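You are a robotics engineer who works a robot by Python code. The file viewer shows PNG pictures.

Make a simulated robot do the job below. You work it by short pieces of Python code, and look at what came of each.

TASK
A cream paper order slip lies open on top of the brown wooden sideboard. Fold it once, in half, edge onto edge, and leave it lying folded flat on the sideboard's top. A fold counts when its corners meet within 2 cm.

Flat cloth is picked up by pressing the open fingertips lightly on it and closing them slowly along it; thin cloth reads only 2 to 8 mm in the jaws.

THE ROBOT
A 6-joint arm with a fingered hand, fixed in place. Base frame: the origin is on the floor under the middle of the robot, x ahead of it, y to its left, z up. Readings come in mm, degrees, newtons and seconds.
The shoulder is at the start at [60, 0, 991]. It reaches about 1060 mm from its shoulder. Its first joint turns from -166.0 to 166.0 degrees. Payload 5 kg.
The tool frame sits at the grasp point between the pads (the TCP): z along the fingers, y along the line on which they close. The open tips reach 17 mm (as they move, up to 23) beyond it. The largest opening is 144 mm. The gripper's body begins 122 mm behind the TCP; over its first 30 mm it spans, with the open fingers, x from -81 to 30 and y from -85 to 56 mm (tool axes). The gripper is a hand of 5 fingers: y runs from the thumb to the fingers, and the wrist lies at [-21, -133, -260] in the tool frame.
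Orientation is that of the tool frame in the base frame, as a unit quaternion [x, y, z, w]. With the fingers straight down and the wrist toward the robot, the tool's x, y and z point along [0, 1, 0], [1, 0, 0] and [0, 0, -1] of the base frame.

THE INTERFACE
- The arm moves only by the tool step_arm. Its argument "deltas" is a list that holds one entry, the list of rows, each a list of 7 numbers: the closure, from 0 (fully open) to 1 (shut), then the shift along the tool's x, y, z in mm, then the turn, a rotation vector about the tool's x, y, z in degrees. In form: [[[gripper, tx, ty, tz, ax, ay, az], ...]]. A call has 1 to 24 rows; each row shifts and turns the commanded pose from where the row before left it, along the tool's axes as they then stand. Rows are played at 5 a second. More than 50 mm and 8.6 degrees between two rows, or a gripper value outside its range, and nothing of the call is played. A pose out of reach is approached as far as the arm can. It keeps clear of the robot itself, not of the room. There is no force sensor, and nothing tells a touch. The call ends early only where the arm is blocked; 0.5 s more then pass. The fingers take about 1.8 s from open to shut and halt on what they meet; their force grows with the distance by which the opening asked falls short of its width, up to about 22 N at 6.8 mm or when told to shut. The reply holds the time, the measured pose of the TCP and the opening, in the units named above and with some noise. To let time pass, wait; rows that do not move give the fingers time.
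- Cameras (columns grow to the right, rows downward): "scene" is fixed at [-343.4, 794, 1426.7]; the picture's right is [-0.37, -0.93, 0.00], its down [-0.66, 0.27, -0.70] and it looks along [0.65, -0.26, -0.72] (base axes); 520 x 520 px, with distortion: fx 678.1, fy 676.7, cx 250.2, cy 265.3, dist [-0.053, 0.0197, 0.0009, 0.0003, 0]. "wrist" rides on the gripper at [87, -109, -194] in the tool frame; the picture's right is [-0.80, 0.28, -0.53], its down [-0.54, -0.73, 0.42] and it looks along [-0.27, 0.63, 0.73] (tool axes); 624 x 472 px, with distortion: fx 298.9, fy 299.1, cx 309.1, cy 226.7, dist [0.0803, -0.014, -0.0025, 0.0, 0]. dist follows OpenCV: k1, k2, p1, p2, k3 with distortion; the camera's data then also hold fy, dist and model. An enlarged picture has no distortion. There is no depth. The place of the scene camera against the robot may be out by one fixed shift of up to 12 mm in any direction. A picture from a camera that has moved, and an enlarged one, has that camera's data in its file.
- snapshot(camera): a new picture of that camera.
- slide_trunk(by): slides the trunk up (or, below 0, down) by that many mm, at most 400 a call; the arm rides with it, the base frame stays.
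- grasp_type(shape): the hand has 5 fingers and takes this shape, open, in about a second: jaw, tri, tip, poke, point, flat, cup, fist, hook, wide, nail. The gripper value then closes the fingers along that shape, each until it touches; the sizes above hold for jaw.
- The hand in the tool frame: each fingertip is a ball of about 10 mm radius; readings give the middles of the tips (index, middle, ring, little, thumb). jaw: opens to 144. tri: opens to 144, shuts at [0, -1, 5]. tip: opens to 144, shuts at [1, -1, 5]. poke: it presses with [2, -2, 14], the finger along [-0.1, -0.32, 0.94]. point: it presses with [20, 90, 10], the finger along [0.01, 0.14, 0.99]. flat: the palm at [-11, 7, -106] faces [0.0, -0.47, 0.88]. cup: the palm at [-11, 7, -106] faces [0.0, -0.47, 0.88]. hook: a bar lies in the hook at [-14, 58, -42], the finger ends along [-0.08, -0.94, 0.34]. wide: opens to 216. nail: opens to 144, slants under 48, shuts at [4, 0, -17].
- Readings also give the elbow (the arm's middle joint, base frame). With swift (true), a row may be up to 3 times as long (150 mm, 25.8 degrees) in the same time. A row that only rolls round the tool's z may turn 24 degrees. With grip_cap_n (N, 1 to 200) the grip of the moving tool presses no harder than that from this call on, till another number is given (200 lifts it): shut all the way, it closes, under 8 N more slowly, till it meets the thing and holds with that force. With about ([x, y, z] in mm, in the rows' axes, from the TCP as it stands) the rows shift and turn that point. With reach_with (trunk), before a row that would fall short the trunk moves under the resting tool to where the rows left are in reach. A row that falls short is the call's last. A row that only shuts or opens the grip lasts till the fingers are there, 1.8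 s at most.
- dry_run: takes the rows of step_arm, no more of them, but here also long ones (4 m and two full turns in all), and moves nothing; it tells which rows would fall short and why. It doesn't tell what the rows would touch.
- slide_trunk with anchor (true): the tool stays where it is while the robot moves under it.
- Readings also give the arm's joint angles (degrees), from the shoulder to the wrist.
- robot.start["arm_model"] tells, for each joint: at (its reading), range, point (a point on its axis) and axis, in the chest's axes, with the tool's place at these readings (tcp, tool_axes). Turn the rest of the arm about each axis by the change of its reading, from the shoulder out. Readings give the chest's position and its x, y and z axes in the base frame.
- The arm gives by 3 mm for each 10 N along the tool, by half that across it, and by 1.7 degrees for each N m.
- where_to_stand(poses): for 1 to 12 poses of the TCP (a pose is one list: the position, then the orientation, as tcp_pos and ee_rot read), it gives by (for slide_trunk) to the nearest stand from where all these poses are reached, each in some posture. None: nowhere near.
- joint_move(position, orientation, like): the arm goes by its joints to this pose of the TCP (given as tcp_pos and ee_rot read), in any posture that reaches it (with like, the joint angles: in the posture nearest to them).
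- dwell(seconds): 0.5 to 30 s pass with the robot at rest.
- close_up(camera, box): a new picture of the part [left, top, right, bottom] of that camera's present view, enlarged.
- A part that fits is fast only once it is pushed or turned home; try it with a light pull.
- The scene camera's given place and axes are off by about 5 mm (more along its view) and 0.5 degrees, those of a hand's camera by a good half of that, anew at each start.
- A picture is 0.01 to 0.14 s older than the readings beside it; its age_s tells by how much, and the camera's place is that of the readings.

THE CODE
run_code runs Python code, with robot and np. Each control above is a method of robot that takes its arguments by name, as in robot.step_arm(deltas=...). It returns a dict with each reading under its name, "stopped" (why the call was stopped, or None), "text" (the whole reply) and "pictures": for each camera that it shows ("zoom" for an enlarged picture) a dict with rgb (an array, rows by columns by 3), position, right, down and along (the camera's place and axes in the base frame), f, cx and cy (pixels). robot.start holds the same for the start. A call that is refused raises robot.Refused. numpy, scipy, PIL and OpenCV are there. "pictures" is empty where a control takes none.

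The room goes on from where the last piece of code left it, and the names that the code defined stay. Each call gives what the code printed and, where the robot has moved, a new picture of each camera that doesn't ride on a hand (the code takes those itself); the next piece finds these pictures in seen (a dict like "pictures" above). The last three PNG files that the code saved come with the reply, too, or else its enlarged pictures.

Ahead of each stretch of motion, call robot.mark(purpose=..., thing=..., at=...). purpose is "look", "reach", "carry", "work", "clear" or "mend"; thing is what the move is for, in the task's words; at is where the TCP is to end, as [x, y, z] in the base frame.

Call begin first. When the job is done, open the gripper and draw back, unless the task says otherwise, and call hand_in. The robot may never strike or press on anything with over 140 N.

Request:
begin()

```text
The code runs in /workdir/runs/start0.
t: 0.0
tcp_pos: [112.5, 526.6, 1021.0]
ee_rot: [0.708, 0.706, 0.0, 0.001]
finger_gap: 143.7
shape: jaw
fingertips: [[9.3, 81.2, 5.2], [-16.2, 80.9, 6.5], [-38.8, 83.6, 0.0], [-61.3, 79.6, -26.6], [0.0, -83.0, 2.8]]
joint angles: [-99.1, 10.2, 0.0, 92.2, -68.8, 103.1, 72.5]
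elbow: [40.4, 101.2, 1331.5]
trunk travel left (down, up): [-400.0, 190.0]
chest position: [0.2, 1.3, 992.2]
chest axes: [[1.0, 0.0004, 0.0005], [-0.0004, 1.0, -0.0018], [-0.0005, 0.0018, 1.0]]
at 0 s; pictures: scene
```

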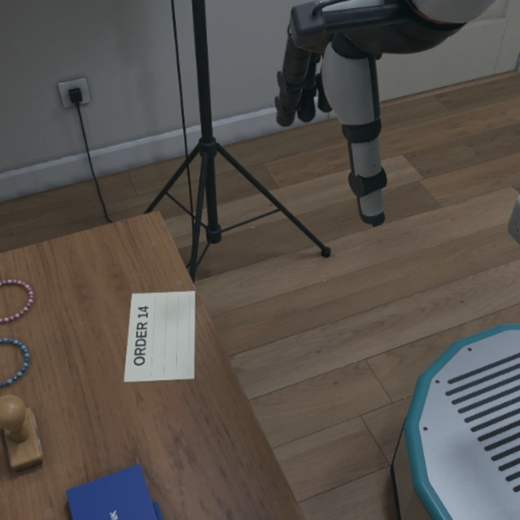

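```python
import json
for k,v in robot.start.items():
    if k!='pictures': print(k, v)
p=robot.start['pictures']['scene']
print({k:(v if k!='rgb' else v.shape) for k,v in p.items()})
r=robot.close_up(camera='scene', box=[100,260,240,400])
z=r['pictures']; print(z.keys()); print({k:(v if k!='rgb' else v.shape) for k,v in z['zoom'].items()})
from PIL import Image
Image.fromarray(z['zoom']['rgb']).save('z0.png')
Z0=z['zoom']
r=robot.snapshot(camera='wrist')
W0=r['pictures']['wrist']
print({k:(v if k!='rgb' else v.shape) for k,v in W0.items()})
Image.fromarray(W0['rgb']).save('w0.png')
```

```text
stopped None
text t: 0.0
tcp_pos: [112.5, 526.6, 1021.0]
ee_rot: [0.708, 0.706, 0.0, 0.001]
finger_gap: 143.7
shape: jaw
fingertips: [[9.3, 81.2, 5.2], [-16.2, 80.9, 6.5], [-38.8, 83.6, 0.0], [-61.3, 79.6, -26.6], [0.0, -83.0, 2.8]]
joint angles: [-99.1, 10.2, 0.0, 92.2, -68.8, 103.1, 72.5]
elbow: [40.4, 101.2, 1331.5]
trunk travel left (down, up): [-400.0, 190.0]
chest position: [0.2, 1.3, 992.2]
chest axes: [[1.0, 0.0004, 0.0005], [-0.0004, 1.0, -0.0018], [-0.0005, 0.0018, 1.0]]
t 0.0
tcp_pos [112.5, 526.6, 1021.0]
ee_rot [0.708, 0.706, 0.0, 0.001]
finger_gap 143.7
shape jaw
fingertips [[9.3, 81.2, 5.2], [-16.2, 80.9, 6.5], [-38.8, 83.6, 0.0], [-61.3, 79.6, -26.6], [0.0, -83.0, 2.8]]
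joint angles [-99.1, 10.2, 0.0, 92.2, -68.8, 103.1, 72.5]
elbow [40.4, 101.2, 1331.5]
trunk travel left (down, up) [-400.0, 190.0]
chest position [0.2, 1.3, 992.2]
chest axes [[1.0, 0.0004, 0.0005], [-0.0004, 1.0, -0.0018], [-0.0005, 0.0018, 1.0]]
arm_model {'at': [-99.11, 10.2, 0.0, 92.22, -68.81, 103.15, 72.48], 'range': [[-164.0, 164.0], [-84.0, 118.0], [0.0, 0.0], [2.0, 147.0], [-164.0, 164.0], [-164.0, 164.0], [-172.0, 172.0]], 'point': [[60.4, -1.5, -171.4], [60.5, -1.8, 0.2], [57.6, 16.6, 104.7], [44.6, 97.5, 341.6], [23.0, 232.4, 351.9], [-20.1, 501.5, 292.4], [21.9, 501.7, 236.4]], 'axis': [[-0.0005, 0.0018, -1.0], [-0.9874, -0.1583, 0.0002], [0.0, 0.0, 0.0], [-0.9874, -0.1583, 0.0002], [-0.1547, 0.9647, -0.2132], [-0.3594, 0.263, -0.8954], [0.6011, 0.0023, -0.7992]], 'slides': [False, False, False, False, False, False, False], 'tcp': [112.9, 523.6, 32.1], 'tool_axes': [[-0.0002, 1.0, 0.0027], [1.0, 0.0002, -0.0009], [-0.0009, 0.0027, -1.0]]}
{'position': array([-343.4,  794. , 1426.7]), 'right': array([-0.3749, -0.9271,  0.    ]), 'down': array([-0.663 ,  0.2681, -0.6989]), 'along': array([ 0.648 , -0.262 , -0.7152]), 'f': 678.1, 'cx': 250.2, 'cy': 265.3, 'fy': 676.7, 'dist': array([-0.053 ,  0.0197,  0.0009,  0.0003,  0.    ]), 'model': 'radial', 'age_s': 0.096, 'rgb': (520, 520, 3)}
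dict_keys(['zoom'])
{'position': array([-343.4,  794. , 1426.7]), 'right': array([-0.3749, -0.9271,  0.    ]), 'down': array([-0.663 ,  0.2681, -0.6989]), 'along': array([ 0.648 , -0.262 , -0.7152]), 'f': 2503.3, 'cx': 557.2, 'cy': 19.7, 'age_s': 0.096, 'rgb': (520, 520, 3)}
{'position': array([1.1000e+00, 6.1370e+02, 1.2126e+03]), 'right': array([ 0.2838, -0.7958,  0.535 ]), 'down': array([-0.7262, -0.5427, -0.4219]), 'along': array([ 0.6261, -0.2688, -0.7319]), 'f': 298.9, 'cx': 309.1, 'cy': 226.7, 'fy': 299.1, 'dist': array([ 0.0803, -0.014 , -0.0025,  0.    ,  0.    ]), 'model': 'radial', 'age_s': 0.024, 'rgb': (472, 624, 3)}
at 0 s; pictures: z0.png, w0.png
```

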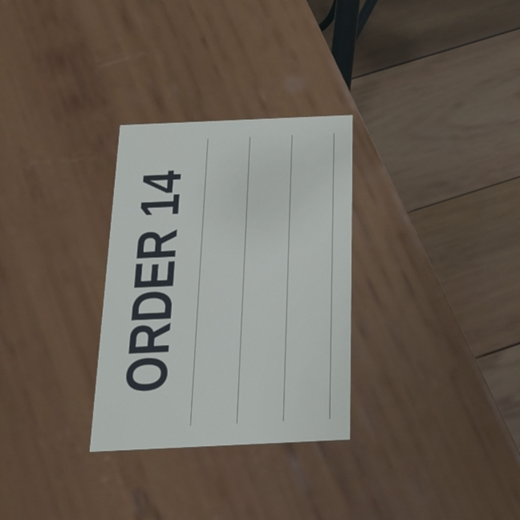

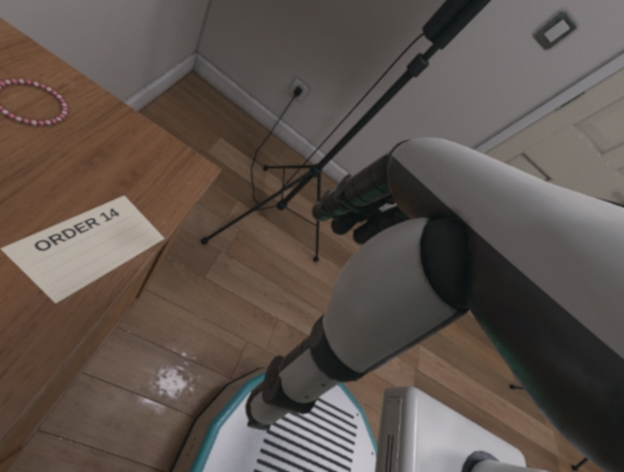

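```python
import cv2
r=robot.close_up(camera='wrist', box=[0,150,230,330])
ZW=r['pictures']['zoom']
print({k:(v if k!='rgb' else v.shape) for k,v in ZW.items()})
Image.fromarray(ZW['rgb']).save('zw.png')
S0=robot.start['pictures']['scene']
Image.fromarray(S0['rgb']).resize((1040,1040),Image.LANCZOS).save('s0.png')
Image.fromarray(W0['rgb']).resize((1248,944),Image.LANCZOS).save('w0.png')
```

```text
{'position': array([1.1000e+00, 6.1370e+02, 1.2126e+03]), 'right': array([ 0.2838, -0.7958,  0.535 ]), 'down': array([-0.7262, -0.5427, -0.4219]), 'along': array([ 0.6261, -0.2688, -0.7319]), 'f': 792.2, 'cx': 800.6, 'cy': 200.5, 'age_s': 0.024, 'rgb': (471, 624, 3)}
at 0 s; pictures: zw.png, s0.png, w0.png
```

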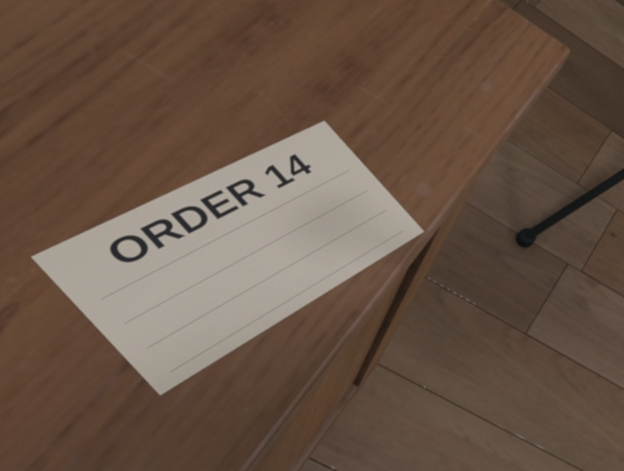

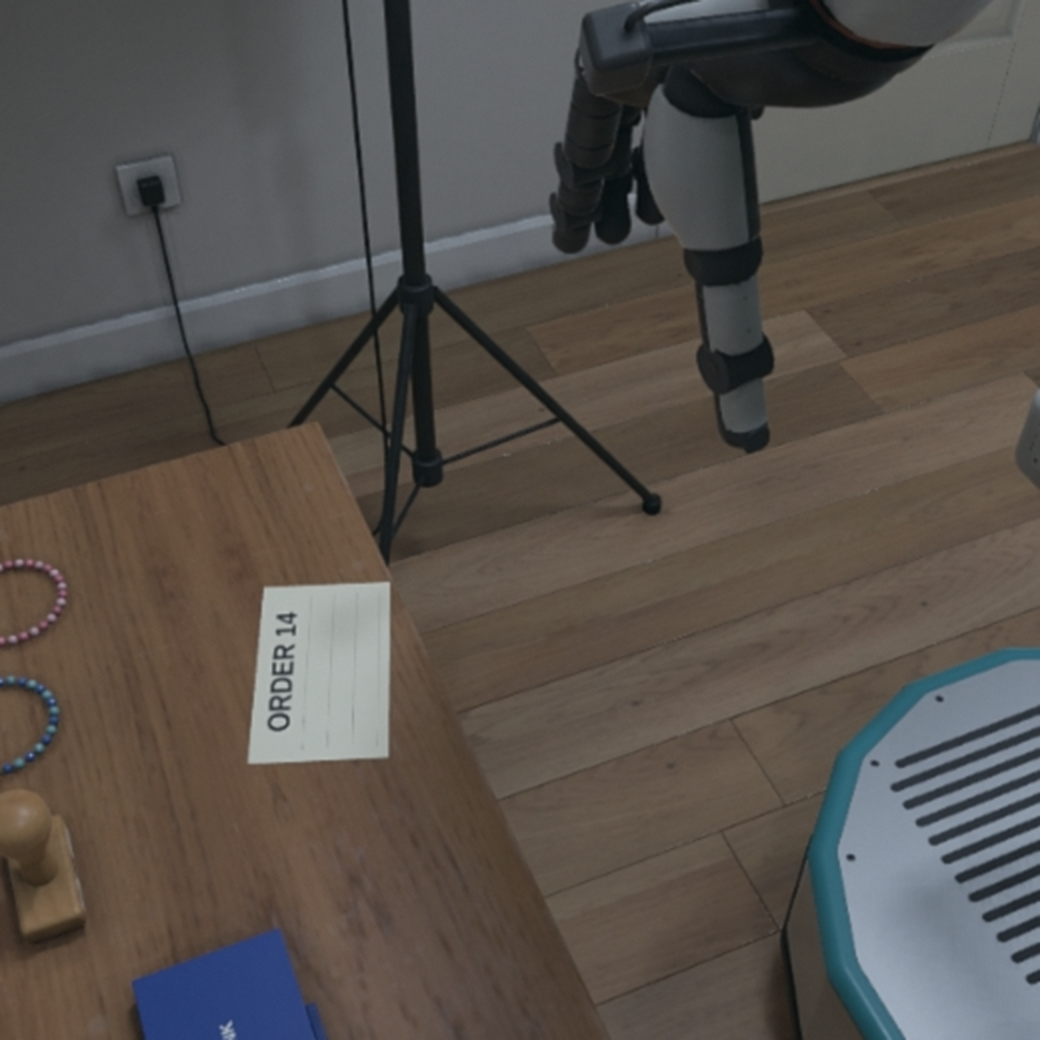

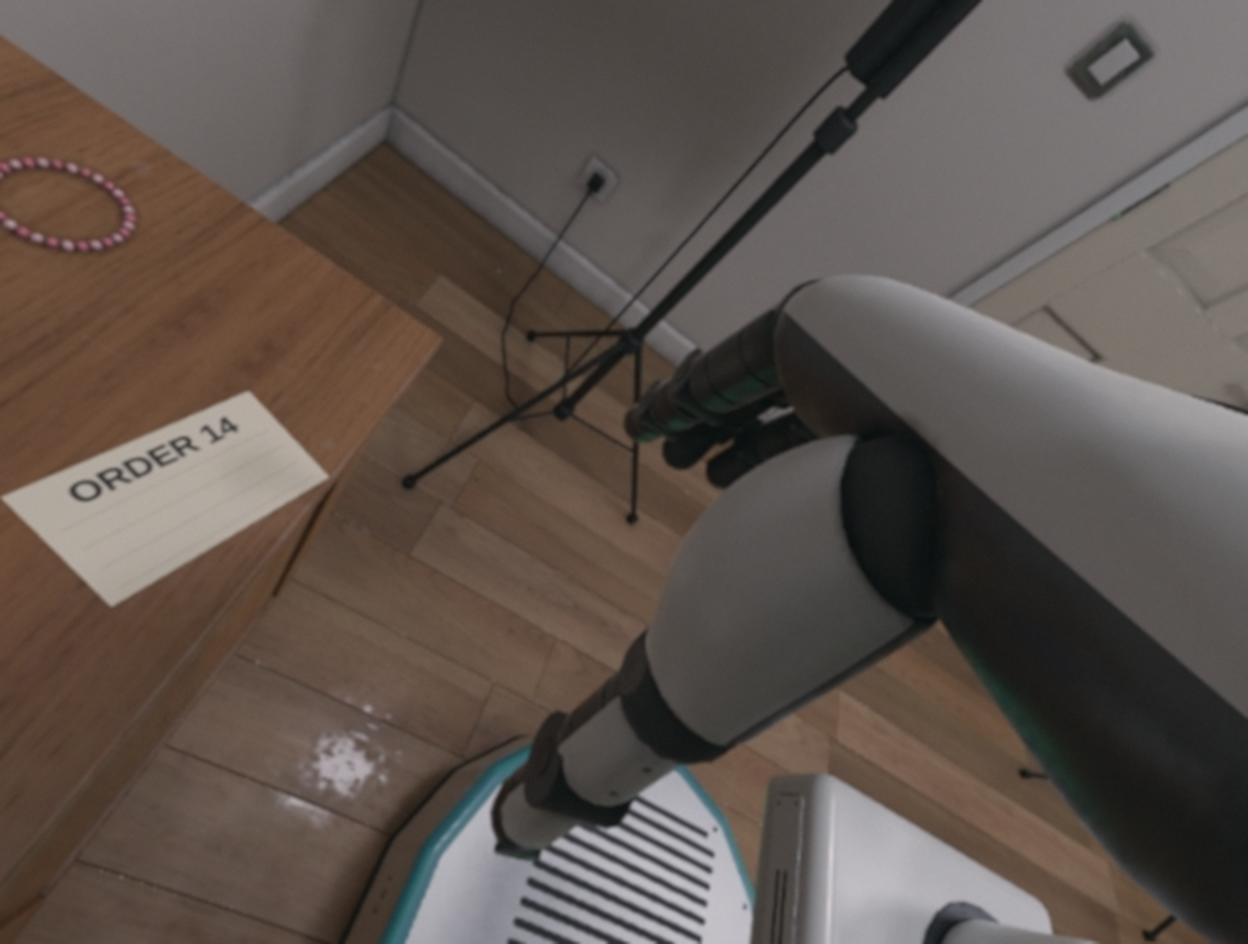

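```python
from scipy.spatial.transform import Rotation as Rot
np.set_printoptions(precision=2,suppress=True)
def ray(p,uv):
    u,v=uv
    if 'dist' in p:
        K=np.array([[p['f'],0,p['cx']],[0,p.get('fy',p['f']),p['cy']],[0,0,1]])
        x,y=cv2.undistortPoints(np.array([[[u,v]]],float),K,np.array(p['dist']))[0,0]
    else:
        x=(u-p['cx'])/p['f'];y=(v-p['cy'])/p['f']
    d=x*np.array(p['right'])+y*np.array(p['down'])+np.array(p['along'])
    return np.array(p['position'],float),d/np.linalg.norm(d)
def proj(p,X):
    d=np.array(X,float)-p['position']
    c=np.array([d@p['right'],d@p['down'],d@p['along']])
    x,y=c[0]/c[2],c[1]/c[2]
    if 'dist' in p:
        k1,k2,p1,p2,k3=p['dist'];r2=x*x+y*y;g=1+k1*r2+k2*r2*r2+k3*r2**3
        x,y=x*g+2*p1*x*y+p2*(r2+2*x*x), y*g+p1*(r2+2*y*y)+2*p2*x*y
    return np.array([p['cx']+p['f']*x,p['cy']+p.get('fy',p['f'])*y])
def tri(rays):
    A=np.zeros((3,3));b=np.zeros(3)
    for o,d in rays:
        M=np.eye(3)-np.outer(d,d);A+=M;b+=M@o
    X=np.linalg.solve(A,b)
    return X,[np.linalg.norm(np.cross(X-o,d)) for o,d in rays]
def onz(p,uv,z):
    o,d=ray(p,uv);return o+d*(z-o[2])/d[2]
def quad(p,init,thr=None):
    # refine the corners by edge fits
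    g=p['rgb'].astype(float)[:,:,1]+p['rgb'].astype(float)[:,:,2]
    from scipy.ndimage import map_coordinates
    init=np.array(init,float);L=[]
    for i in range(4):
        a,b=init[i],init[(i+1)%4];t=(b-a)/np.linalg.norm(b-a);n=np.array([-t[1],t[0]])
        pts=[]
        for s in np.linspace(.1,.9,30):
            c=a+(b-a)*s;o=np.linspace(-5,5,41)
            v=map_coordinates(g,[c[1]+o*n[1],c[0]+o*n[0]],order=1)
            dv=np.abs(np.diff(v));w=np.maximum(dv-dv.max()*.3,0)
            pts.append(c+n*((o[:-1]+.125)@w/w.sum()))
        pts=np.array(pts);m=pts.mean(0);d=np.linalg.svd(pts-m)[2][0];L.append((m,d))
    C=[]
    for i in range(4):
        (m1,d1),(m2,d2)=L[i-1],L[i]
        s=np.linalg.solve(np.c_[d1,-d2],m2-m1);C.append(m1+d1*s[0])
    return np.array(C)
cs=quad(Z0,[(120,125),(352,115),(350,439),(90,451)])
cw=quad(ZW,[(325,121),(424,231),(161,395),(31,257)])
print(cs,cw)
P=[]
for a,b in zip(cs,cw):
    X,e=tri([ray(Z0,a),ray(ZW,b)]);P.append(X);print(X,e)
P=np.array(P)
print([np.linalg.norm(P[i]-P[(i+1)%4]) for i in range(4)])
X,e=tri([ray(S0,(159.5,211)),ray(ZW,(570,48))]);print(X,e)
for z in (820,830,840,850,860):
    A=np.array([onz(Z0,c,z) for c in cs]);B=np.array([onz(ZW,c,z) for c in cw])
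    print(z,[round(np.linalg.norm(A[i]-A[(i+1)%4]),1) for i in range(4)],[round(np.linalg.norm(B[i]-B[(i+1)%4]),1) for i in range(4)],(A-B).mean(0))
```

```text
[[119.56 124.64]
 [352.27 114.45]
 [349.57 439.03]
 [ 89.02 451.44]] [[323.92 120.02]
 [423.93 231.12]
 [159.61 395.17]
 [ 30.14 256.3 ]]
[209.36 719.48 821.71] [np.float64(4.278496762825562), np.float64(4.2784967628254185)]
[180.65 650.07 828.92] [np.float64(3.171373435367792), np.float64(3.171373435367792)]
[ 69.85 690.25 819.22] [np.float64(1.8852967014015187), np.float64(1.8852967014013569)]
[ 95.82 760.98 815.13] [np.float64(2.9615538576094935), np.float64(2.961553857609581)]
[np.float64(75.45964103016658), np.float64(118.26205897234217), np.float64(75.45063592638628), np.float64(121.06272570130083)]
[328.56 648.29 832.23] [np.float64(4.732942632219533), np.float64(4.732942632219728)]
820 [np.float64(75.6), np.float64(127.6), np.float64(75.4), np.float64(127.5)] [np.float64(72.4), np.float64(120.7), np.float64(72.3), np.float64(120.8)] [5.51 4.13 0.  ]
830 [np.float64(74.4), np.float64(125.5), np.float64(74.2), np.float64(125.4)] [np.float64(70.6), np.float64(117.6), np.float64(70.5), np.float64(117.7)] [0.96 7.84 0.  ]
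840 [np.float64(73.1), np.float64(123.4), np.float64(72.9), np.float64(123.3)] [np.float64(68.7), np.float64(114.6), np.float64(68.6), np.float64(114.6)] [-3.58 11.54  0.  ]
850 [np.float64(71.9), np.float64(121.3), np.float64(71.7), np.float64(121.2)] [np.float64(66.9), np.float64(111.5), np.float64(66.8), np.float64(111.5)] [-8.12 15.24  0.  ]
860 [np.float64(70.6), np.float64(119.2), np.float64(70.5), np.float64(119.1)] [np.float64(65.0), np.float64(108.4), np.float64(64.9), np.float64(108.4)] [-12.66  18.94   0.  ]
at 0 s; pictures: none, as the robot has not moved
```

```python
from PIL import ImageDraw
def tipsW(r):
    R=Rot.from_quat(r['ee_rot']);return np.array(r['tcp_pos'])+R.apply(np.array(r['fingertips']))
def overlay(p,r,name,extra=(),sc=2):
    im=Image.fromarray(p['rgb']);im=im.resize((im.width*sc,im.height*sc),Image.LANCZOS);d=ImageDraw.Draw(im)
    if r is not None:
        for X in tipsW(r):
            u=(proj(p,X)+.5)*sc-.5;rad=10*p['f']/((X-p['position'])@p['along'])*sc
            d.ellipse([u[0]-rad,u[1]-rad,u[0]+rad,u[1]+rad],outline=(255,0,0))
    for X in extra:
        u=(proj(p,X)+.5)*sc-.5;d.ellipse([u[0]-3,u[1]-3,u[0]+3,u[1]+3],outline=(0,255,0))
    im.save(name)
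ZH=robot.close_up(camera='scene', box=[255,80,405,230])['pictures']['zoom']
overlay(ZH,robot.start,'a.png')
ZH2=robot.close_up(camera='wrist', box=[220,170,480,440])['pictures']['zoom']
overlay(ZH2,robot.start,'b.png')
ZP=robot.close_up(camera='scene', box=[115,285,215,385])['pictures']['zoom']
overlay(ZP,None,'c.png')
```

```text
at 0 s; pictures: a.png, b.png, c.png
```

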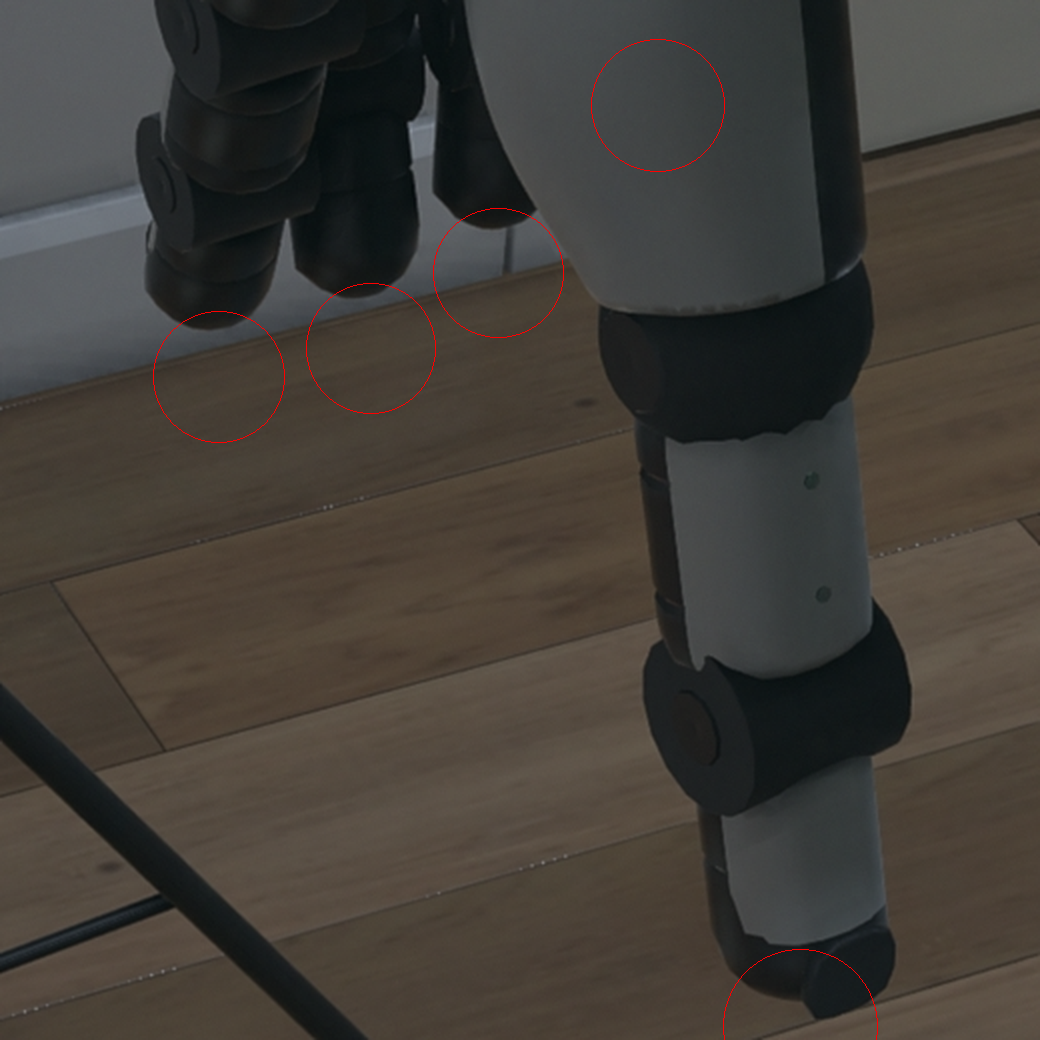

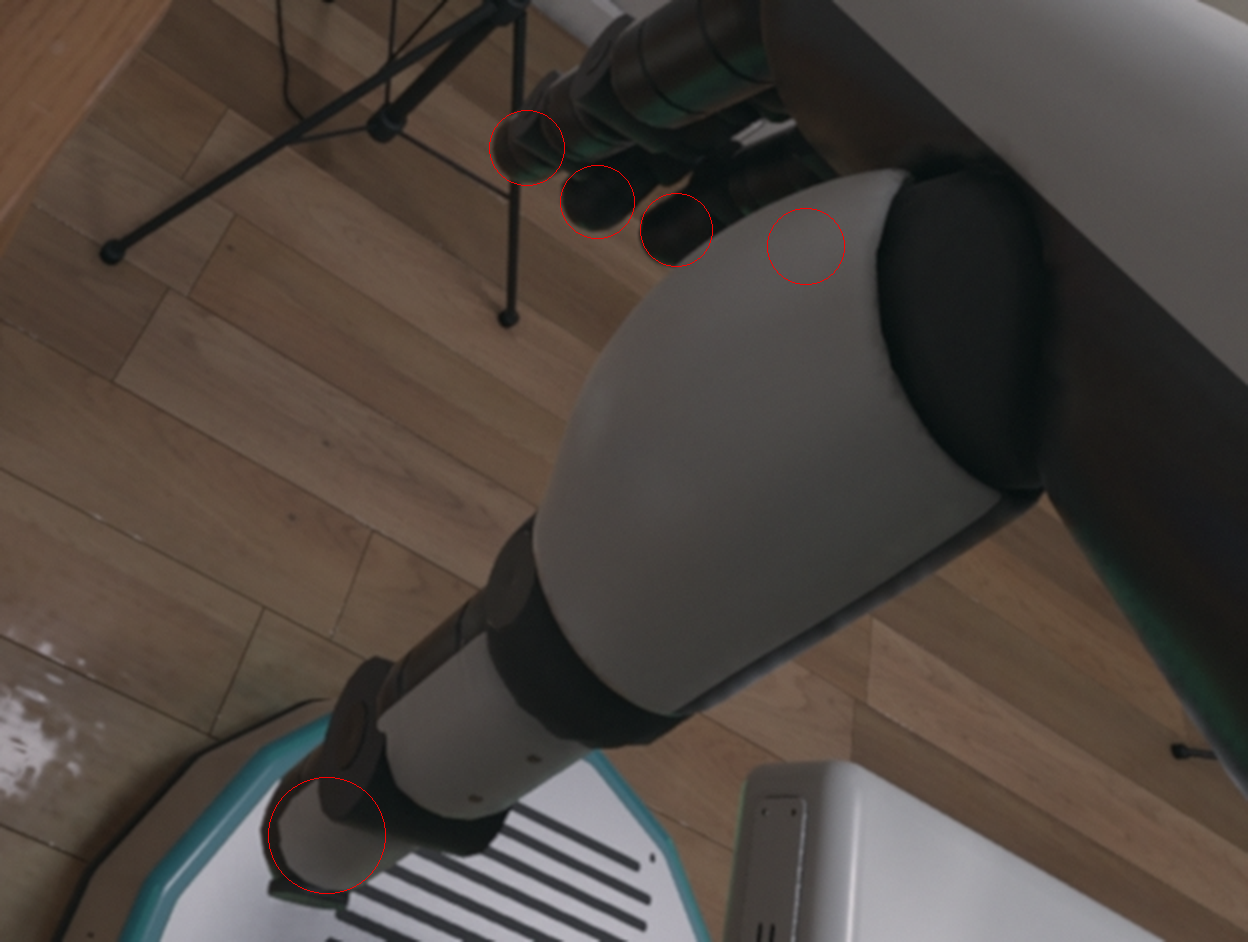

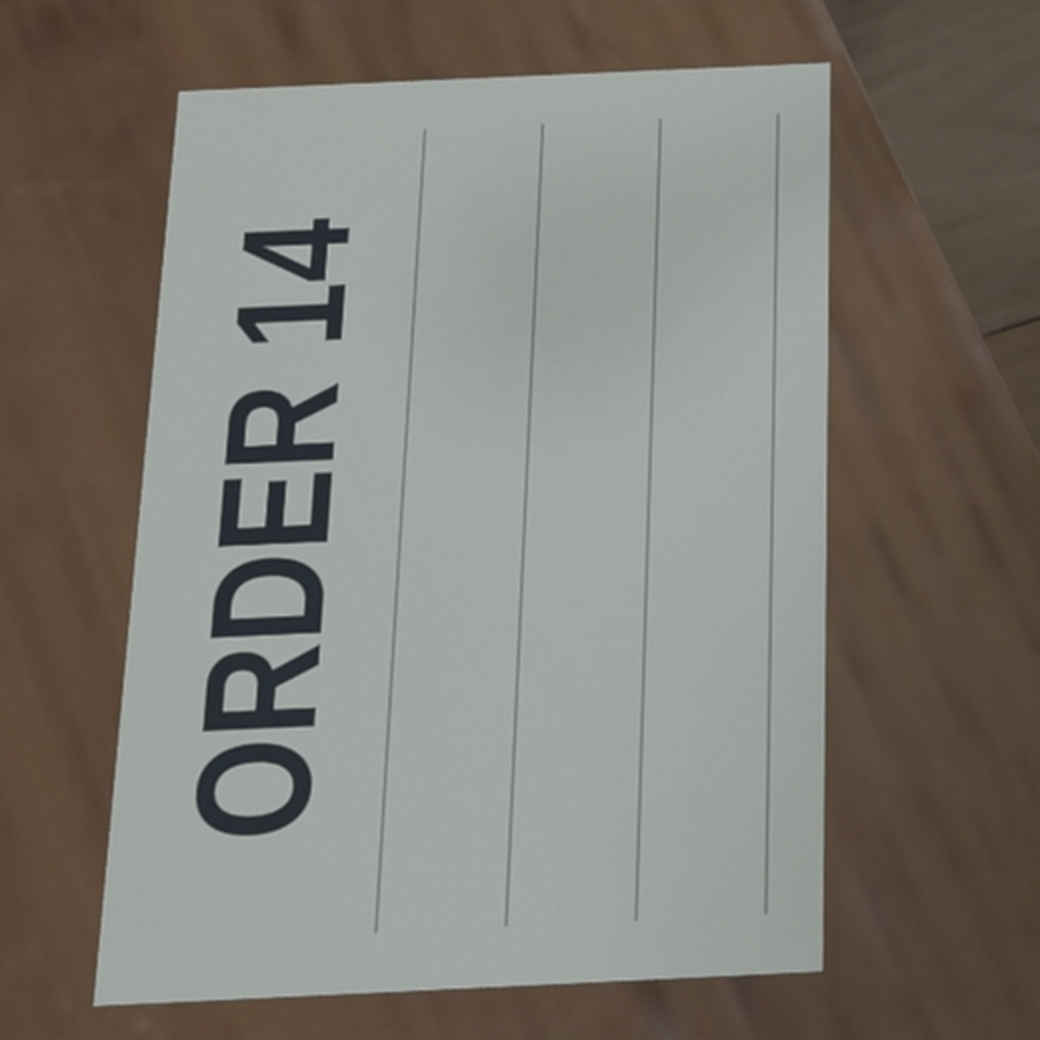

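```python
from scipy.optimize import least_squares
def adj(p,x):
    R=Rot.from_rotvec(np.radians(x[3:6]));q=dict(p)
    q['position']=np.array(p['position'])+x[:3]
    for k in('right','down','along'):q[k]=R.apply(p[k])
    return q
def h(u,v):return np.array([(u+.5)/2-.5,(v+.5)/2-.5])
pairs=[(h(150,190),h(596,183)),(h(652,503),h(631,518)),(h(415,293),h(632,340)),(h(427,470),h(563,410)),(h(319,422),h(442,341))]
T0=tipsW(robot.start)
tipS=[(0,h(211,266)),(1,h(355,234)),(2,h(497,166)),(4,h(785,925))]
tipW=[(0,h(529,146)),(1,h(597,196)),(2,h(675,230)),(4,h(322,833))]
def rect(c):
    x,y,z,a,L,W=c;u=np.array([np.cos(a),np.sin(a),0]);v=np.array([-u[1],u[0],0]);o=np.array([x,y,z])
    return np.array([o+u*L/2+v*W/2,o+u*L/2-v*W/2,o-u*L/2-v*W/2,o-u*L/2+v*W/2])
X0=[tri([ray(S0,a),ray(W0,b)])[0] for a,b in pairs];print(np.array(X0))
def res(x):
    s,w,c=x[:6],x[6:12],x[12:18];Xs=x[18:].reshape(-1,3);r=[]
    r+=list(s[:3]/8)+list(s[3:]/.4)+list(w[:3]/2)+list(w[3:]/.25)
    C=rect(c)
    for i in range(4):
        r+=list((proj(adj(Z0,s),C[i])-cs[i])/.6)+list((proj(adj(ZW,w),C[i])-cw[i])/.6)
    for X,(a,b) in zip(Xs,pairs):
        r+=list((proj(adj(S0,s),X)-a)/1.)+list((proj(adj(W0,w),X)-b)/1.)
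    r.append((Xs[4,2]-c[2])/1.5);r.append((Xs[1,2]-12)/6)
    for i,u in tipS:r+=list((proj(adj(ZH,s),T0[i])-u)/6)
    for i,u in tipW:r+=list((proj(adj(ZH2,w),T0[i])-u)/3)
    return np.array(r)
x0=np.r_[np.zeros(12),139,705,815,-.35,125,75,np.ravel(X0)]
sol=least_squares(res,x0);x=sol.x
cov=np.linalg.inv(sol.jac.T@sol.jac)
print(x[:18],np.sqrt(np.diag(cov))[:18],sol.cost);print(x[18:].reshape(-1,3));print(rect(x[12:18]),np.degrees(x[15]))
SC=x[:6];PC=x[12:18]
```

```text
[[1448.72  618.48  357.34]
 [ 676.39  189.58  276.32]
 [ 752.14  440.24  596.6 ]
 [ 764.61  435.77  338.54]
 [ 325.02  648.1   834.17]]
[ -1.28  -4.08  -8.8    0.67   0.49  -0.11  -0.29  -0.43   0.2   -0.13
   0.03   0.09 145.98 707.27 793.84  -0.34 128.83  77.11] [4.08 3.21 3.86 0.18 0.17 0.19 1.   1.06 1.24 0.18 0.17 0.18 2.26 1.51
 4.75 0.   1.52 0.92] 5.942892477026466
[[1530.15  617.14  291.51]
 [ 869.51   70.59   12.03]
 [ 936.67  389.41  434.07]
 [ 928.43  391.29  145.02]
 [ 352.4   646.88  793.9 ]]
[[219.5  722.42 793.84]
 [194.08 649.63 793.84]
 [ 72.45 692.11 793.84]
 [ 97.88 764.9  793.84]] -19.2531065518841
at 0 s; pictures: none, as the robot has not moved
```

```python
R0=Rot.from_matrix(np.array([[0,1,0],[1,0,0],[0,0,-1]]).T)
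def ori(yaw,tilt=0,roll=0):
    # yaw about base z; tilt about tool x; roll about tool y
    return Rot.from_euler('z',yaw,degrees=True)*R0*Rot.from_euler('x',tilt,degrees=True)*Rot.from_euler('y',roll,degrees=True)
CMD={'p':np.array(robot.start['tcp_pos'],float),'R':Rot.from_quat(robot.start['ee_rot']),'g':0.}
LOG=[]
def mkrows(wps):
    p,R=CMD['p'],CMD['R'];rows=[]
    for q,Q,g in wps:
        q=np.array(q,float)
        rows.append([float(g)]+list(map(float,R.inv().apply(q-p)))+list(map(float,np.degrees((R.inv()*Q).as_rotvec()))))
        p,R=q,Q
    return rows
def show(r):
    e=np.array(r['tcp_pos'])-CMD['p'];er=np.degrees((CMD['R'].inv()*Rot.from_quat(r['ee_rot'])).as_rotvec())
    print('t',r['t'],'tcp',r['tcp_pos'],'err',e,er,'gap',r['finger_gap'],'g',round(CMD['g'],3),'stopped',r['stopped'])
    print('   index',r['fingertips'][0],'thumb',r['fingertips'][4],'| world',tipsW(r)[0],tipsW(r)[4])
def play(wps,**kw):
    global last
    r=robot.step_arm(deltas=[mkrows(wps)],**kw)
    CMD['p'],CMD['R'],CMD['g']=np.array(wps[-1][0],float),wps[-1][1],wps[-1][2]
    last=r;LOG.append((dict(CMD),r));show(r);return r
def seg(p1,R1,g1,n,start=None,ease=True):
    p0,Ra,g0=start if start is not None else (CMD['p'],CMD['R'],CMD['g'])
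    dv=(Ra.inv()*R1).as_rotvec();out=[]
    for i in range(1,n+1):
        s=i/n
        if ease:s=.5*s+.5*(3*s*s-2*s**3)
        out.append((np.array(p0)+(np.array(p1,float)-p0)*s,Ra*Rot.from_rotvec(dv*s),g0+(g1-g0)*s))
    return out
YAW=-19.25
robot.mark(purpose='reach',thing='cream paper order slip',at=[146,707,810])
r=robot.grasp_type(shape='tip');print(r['text'])
w=seg([143,692,895],ori(YAW),0.62,8)
print(robot.dry_run(deltas=[mkrows(w)])['text'])
r=play(w);print(r['text'])
W1=robot.snapshot(camera='wrist')['pictures']['wrist'];r1=r
overlay(W1,r,'a.png',extra=rect(PC))
```

```text
t: 0.9
tcp_pos: [112.6, 526.4, 1021.5]
ee_rot: [0.709, 0.706, 0.0, 0.001]
finger_gap: 140.2
shape: tip
fingertips: [[0.7, 75.6, 5.5], [-12.9, -4.5, -60.5], [-36.6, -9.5, -76.4], [-52.3, -12.8, -78.6], [0.0, -83.0, 2.8]]
joint angles: [-99.1, 10.2, 0.0, 92.1, -68.9, 103.4, 72.3]
elbow: [40.4, 101.2, 1331.5]
trunk travel left (down, up): [-400.0, 190.0]
chest position: [0.2, 1.3, 992.2]
chest axes: [[1.0, 0.0, 0.0005], [0.0, 1.0, -0.0018], [-0.0005, 0.0018, 1.0]]
every row is in reach
fingertips at the last pose, as now bent (base frame): [[214.0, 668.0, 890.0], [133.0, 681.0, 956.0], [121.0, 660.0, 972.0], [113.0, 647.0, 975.0], [64.0, 719.0, 893.0]]
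t 3.0 tcp [141.8, 692.4, 893.1] err [-1.2  0.4 -1.9] [-0.07  0.09 -0.45] gap 58.2 g 0.62 stopped None
   index [1.2, 35.0, 5.2] thumb [0.4, -40.6, 3.9] | world [175.33 682.26 887.94] [103.5  705.87 889.15]
t: 3.0
tcp_pos: [141.8, 692.4, 893.1]
ee_rot: [0.813, 0.582, 0.001, 0.0]
finger_gap: 58.2
shape: tip
fingertips: [[1.2, 35.0, 5.2], [-11.9, -5.2, -68.2], [-35.5, -8.9, -80.0], [-51.9, -12.2, -87.7], [0.4, -40.6, 3.9]]
joint angles: [-94.0, 51.8, 0.0, 46.8, -74.0, 118.7, 73.6]
elbow: [38.7, 301.4, 1177.8]
joints allow a turn about the tool's z of: [10.0, -90.0]
trunk travel left (down, up): [-400.0, 190.0]
chest position: [-0.4, 1.7, 991.2]
chest axes: [[1.0, 0.0, 0.0004], [0.0, 1.0, -0.0026], [-0.0004, 0.0026, 1.0]]
at 3 s; pictures: scene, a.png
```

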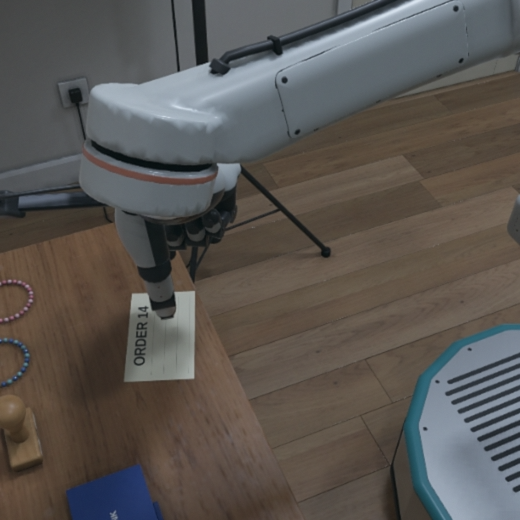

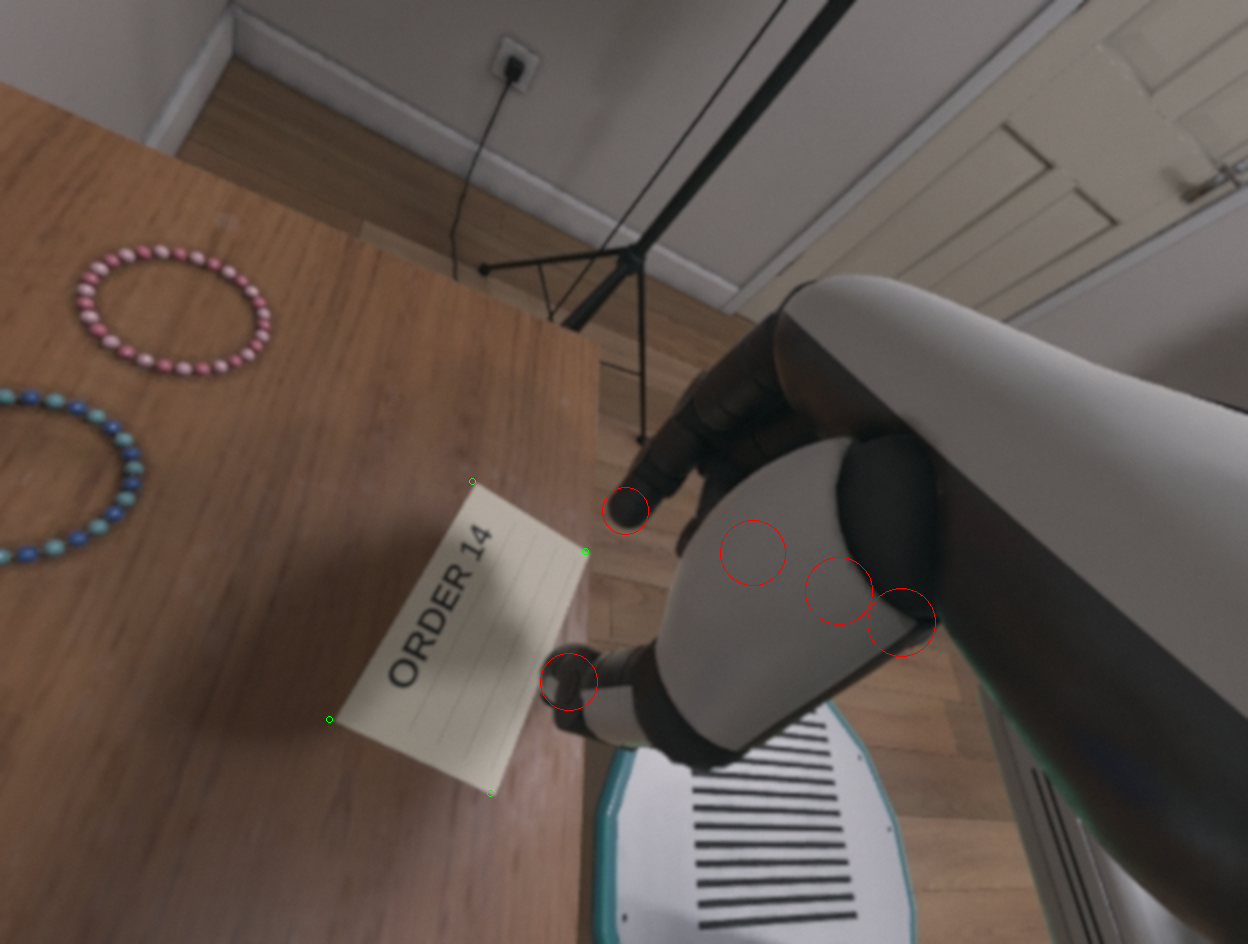

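```python
def zoomfor(cam,pts,base,m=25):
    u=np.array([proj(base,X) for X in pts]);a=u.min(0)-m;b=u.max(0)+m
    H,W=base['rgb'].shape[:2]
    return robot.close_up(camera=cam,box=[int(max(a[0],0)),int(max(a[1],0)),int(min(b[0],W)),int(min(b[1],H))])['pictures']['zoom']
ZW1=zoomfor('wrist',rect(PC),W1)
def autoquad(p,guess):
    g=p['rgb'].astype(float);m=((g[:,:,2]/(g[:,:,0]+1)>.74)&(g[:,:,1]>70)).astype(np.uint8)
    n,l,st,ce=cv2.connectedComponentsWithStats(m);k=1+np.argmax(st[1:,4])
    ys,xs=np.nonzero(l==k);pts=np.c_[xs,ys];c=np.mean(guess,0)
    out=[]
    for i in range(4):
        a=guess[i]-guess[i-1];b=guess[i]-guess[(i+1)%4];d=a/np.linalg.norm(a)+b/np.linalg.norm(b)
        out.append(pts[np.argmax(pts@d)])
    return np.array(out,float)
gs=np.array([proj(ZW1,X) for X in rect(PC)])
print(gs,autoquad(ZW1,gs))
overlay(ZW1,r1,'a.png',extra=rect(PC))
```

```text
[[326.54  59.61]
 [458.38 141.42]
 [350.85 415.92]
 [167.89 329.99]] [[331.  62.]
 [463. 143.]
 [396. 462.]
 [174. 332.]]
at 3 s; pictures: a.png
```

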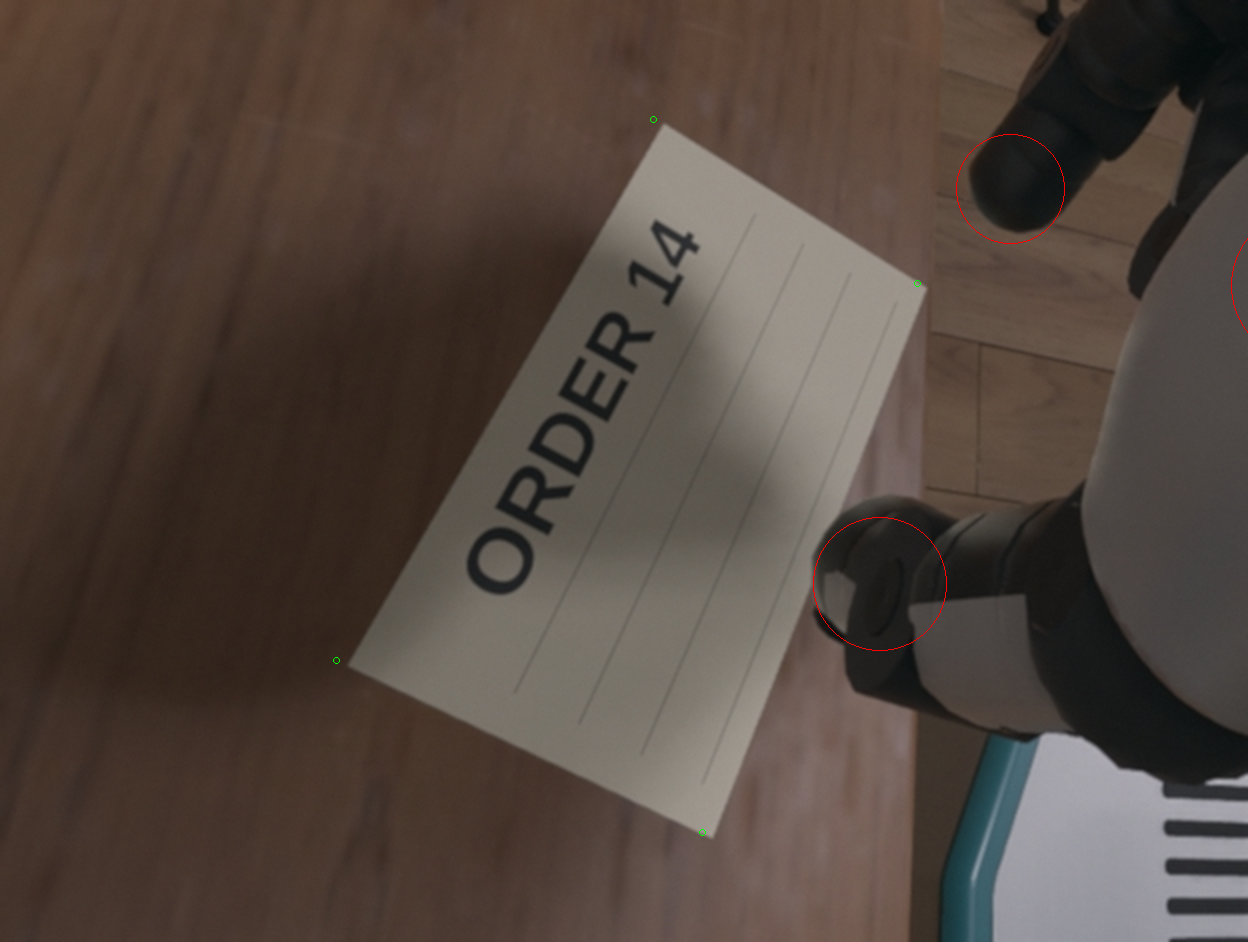

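```python
cw1=quad(ZW1,[(332,61),(463,143),(356,419),(174,332)]);print(cw1)
def adjw(p,w):
    # mounting error, in the camera's own axes
    A=np.c_[p['right'],p['down'],p['along']]
    return adj(p,np.r_[A@w[:3],A@w[3:]])
views=[(ZW,cw),(ZW1,cw1)]
def res(x):
    s,w,c=x[:6],x[6:12],x[12:18];Xs=x[18:33].reshape(-1,3);E=x[33:].reshape(-1,6);r=[]
    r+=list(s[:3]/8)+list(s[3:]/.4)+list(w[:3]/2)+list(w[3:]/.25)
    C=rect(c)
    for i in range(4):
        r+=list((proj(adj(Z0,s),C[i])-cs[i])/.6)
        for (p,cc),e in zip(views,E): r+=list((proj(adjw(adj(p,e),w),C[i])-cc[i])/.6)
    for e in E:r+=list(e[:3]/.4)+list(e[3:]/.08)
    for X,(a,b) in zip(Xs,pairs):
        r+=list((proj(adj(S0,s),X)-a)/1.)+list((proj(adjw(W0,w),X)-b)/1.)
    r.append((Xs[4,2]-c[2])/1.5);r.append((Xs[1,2]-12)/6)
    for i,u in tipS:r+=list((proj(adj(ZH,s),T0[i])-u)/6)
    for i,u in tipW:r+=list((proj(adjw(ZH2,w),T0[i])-u)/3)
    return np.array(r)
def fit():
    global x,SC,WC,PC
    x0=np.r_[x[:33],np.zeros(6*len(views))]
    sol=least_squares(res,x0);x=sol.x
    cov=np.linalg.inv(sol.jac.T@sol.jac)
    print(x[:18],np.sqrt(np.diag(cov))[:18],sol.cost);print(x[30:33]);print(rect(x[12:18]),np.degrees(x[15]))
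    SC=x[:6];WC=x[6:12];PC=x[12:18]
fit()
```

```text
[[331.46  61.17]
 [462.85 143.33]
 [355.47 418.8 ]
 [173.03 332.52]]
[  2.11  -6.39 -11.36   0.68   0.49  -0.08   0.31   0.31  -0.37  -0.03
  -0.01  -0.22 143.38 706.29 798.88  -0.34 127.27  76.15] [2.03 2.37 2.44 0.16 0.16 0.18 0.82 0.94 1.28 0.16 0.13 0.16 0.97 0.91
 1.61 0.   0.5  0.3 ] 6.6769469033244775
[347.37 646.78 798.94]
[[216.   721.3  798.88]
 [190.93 649.39 798.88]
 [ 70.76 691.28 798.88]
 [ 95.83 763.19 798.88]] -19.21770352712345
at 3 s; pictures: none, as the robot has not moved
```

```python
U=np.array([np.cos(np.radians(YAW)),np.sin(np.radians(YAW)),0]);V=np.array([-U[1],U[0],0]);Zh=np.array([0,0,1.])
C0=np.array([143.4,706.3,799.])
robot.mark(purpose='reach',thing='cream paper order slip',at=[146,705,813])
tgt=C0+U*2.6-V*.8+np.array([1.2,-.4,0])+Zh*23
r=play(seg(tgt,ori(YAW),0.77,6)+[(tgt,ori(YAW),0.77)])
W2=robot.snapshot(camera='wrist')['pictures']['wrist'];r2=r
ZW2=zoomfor('wrist',rect(PC),W2)
overlay(adjw(ZW2,WC),r,'a.png',extra=rect(PC))
def loc(X):
    d=np.array(X)-C0;return np.array([d@U,d@V,d[2]])
print([loc(X) for X in tipsW(r)[[0,4]]])
```

```text
t 5.5 tcp [146.2, 703.8, 823.3] err [-0.59 -0.49  1.3 ] [-0.04  0.25 -0.45] gap 33.8 g 0.77 stopped None
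   index [-0.3, 26.1, 5.2] thumb [-0.3, -27.8, 4.7] | world [170.82 695.12 818.12] [119.8  712.5  818.58]
[array([29.57, -1.51, 19.12]), array([-24.33,  -1.93,  19.58])]
at 6 s; pictures: scene, a.png
```

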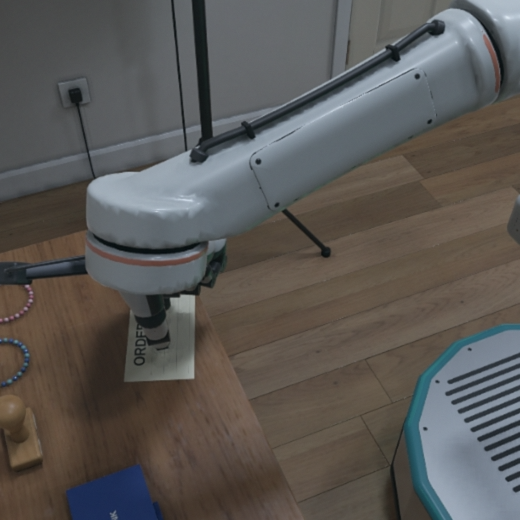

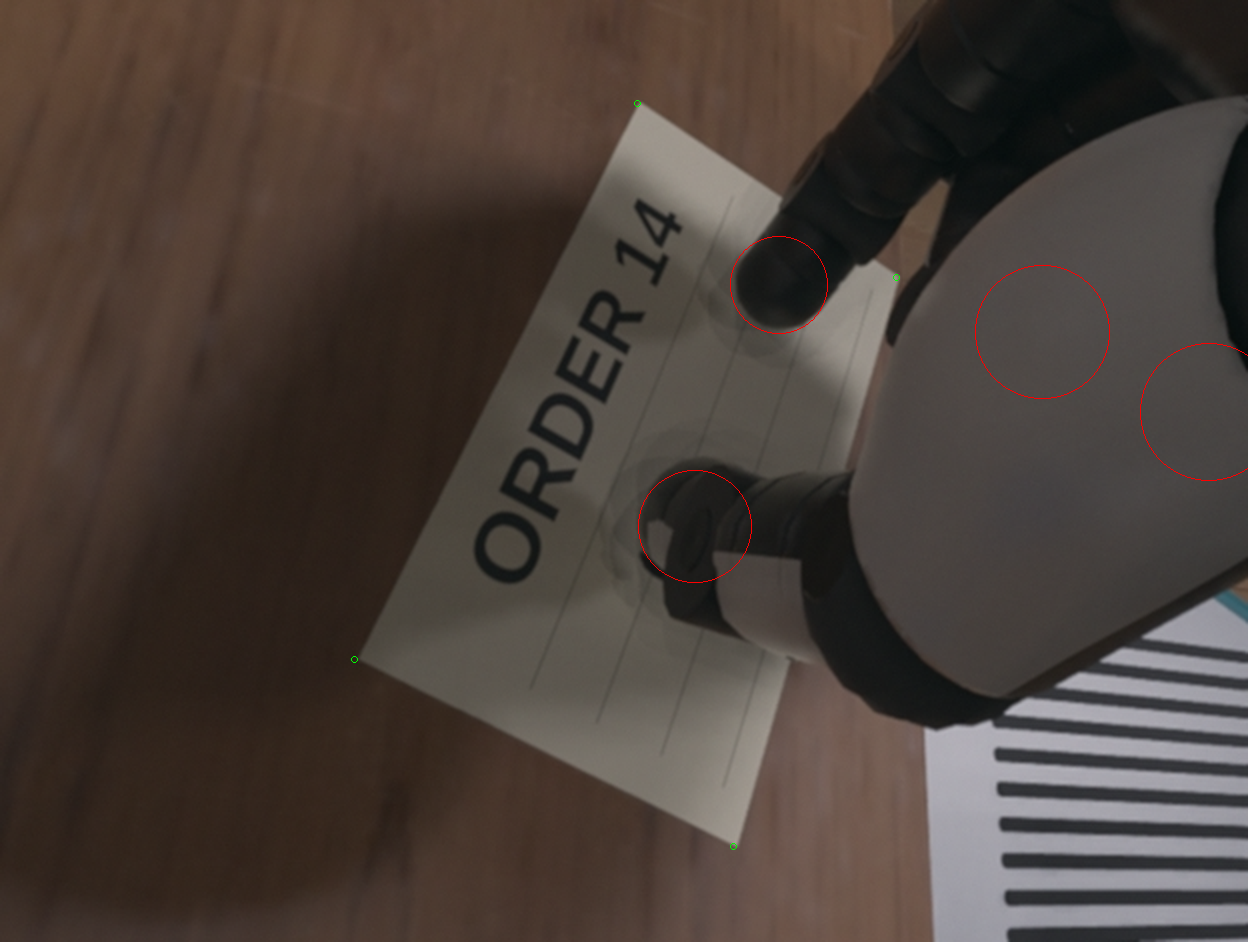

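```python
tgt=CMD['p']-U*2.6+V*1.7-Zh*7.5
r=play(seg(tgt,ori(YAW),0.77,3)+[(tgt,ori(YAW),0.77)])
print([loc(X) for X in tipsW(r)[[0,4]]])
for k in range(2):
    tgt=CMD['p']-Zh*1.5
    r=play([(tgt,ori(YAW),0.77)]);print([loc(X) for X in tipsW(r)[[0,4]]])
def look(name='a.png',pts=None,r=None,extra=(),m=25,cam='wrist',draw=True):
    global ZL,WL
    WL=robot.snapshot(camera=cam)['pictures'][cam]
    ZL=zoomfor(cam,rect(PC) if pts is None else pts,WL,m)
    ZL=adjw(ZL,WC) if cam=='wrist' else adj(ZL,SC)
    overlay(ZL,(r or last) if draw else None,name,extra=extra);return ZL
look(extra=rect(PC));
```

```text
t 6.4 tcp [144.7, 706.5, 817.8] err [-0.2  -0.25  3.3 ] [-0.13  0.19 -0.19] gap 34.1 g 0.77 stopped None
   index [-0.3, 26.1, 5.2] thumb [-0.3, -27.8, 4.7] | world [169.29 697.71 812.66] [118.34 715.3  813.03]
[array([27.27,  0.42, 13.66]), array([-26.63,   0.24,  14.03])]
t 7.0 tcp [144.9, 706.6, 817.5] err [ 0.   -0.15  4.5 ] [-0.27  0.37 -0.29] gap 34.2 g 0.77 stopped None
   index [-0.3, 26.1, 5.2] thumb [-0.3, -27.8, 4.7] | world [169.52 697.86 812.42] [118.54 715.37 812.67]
[array([27.44,  0.64, 13.42]), array([-26.46,   0.37,  13.67])]
t 7.7 tcp [144.7, 706.8, 817.4] err [-0.2   0.05  5.9 ] [-0.29  0.21 -0.13] gap 36.0 g 0.77 stopped None
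   index [0.4, 27.2, 5.0] thumb [-0.3, -27.8, 4.7] | world [170.56 698.28 812.54] [118.36 715.63 812.56]
[array([28.29,  1.38, 13.54]), array([-26.71,   0.56,  13.56])]
at 8 s; pictures: scene, a.png
```

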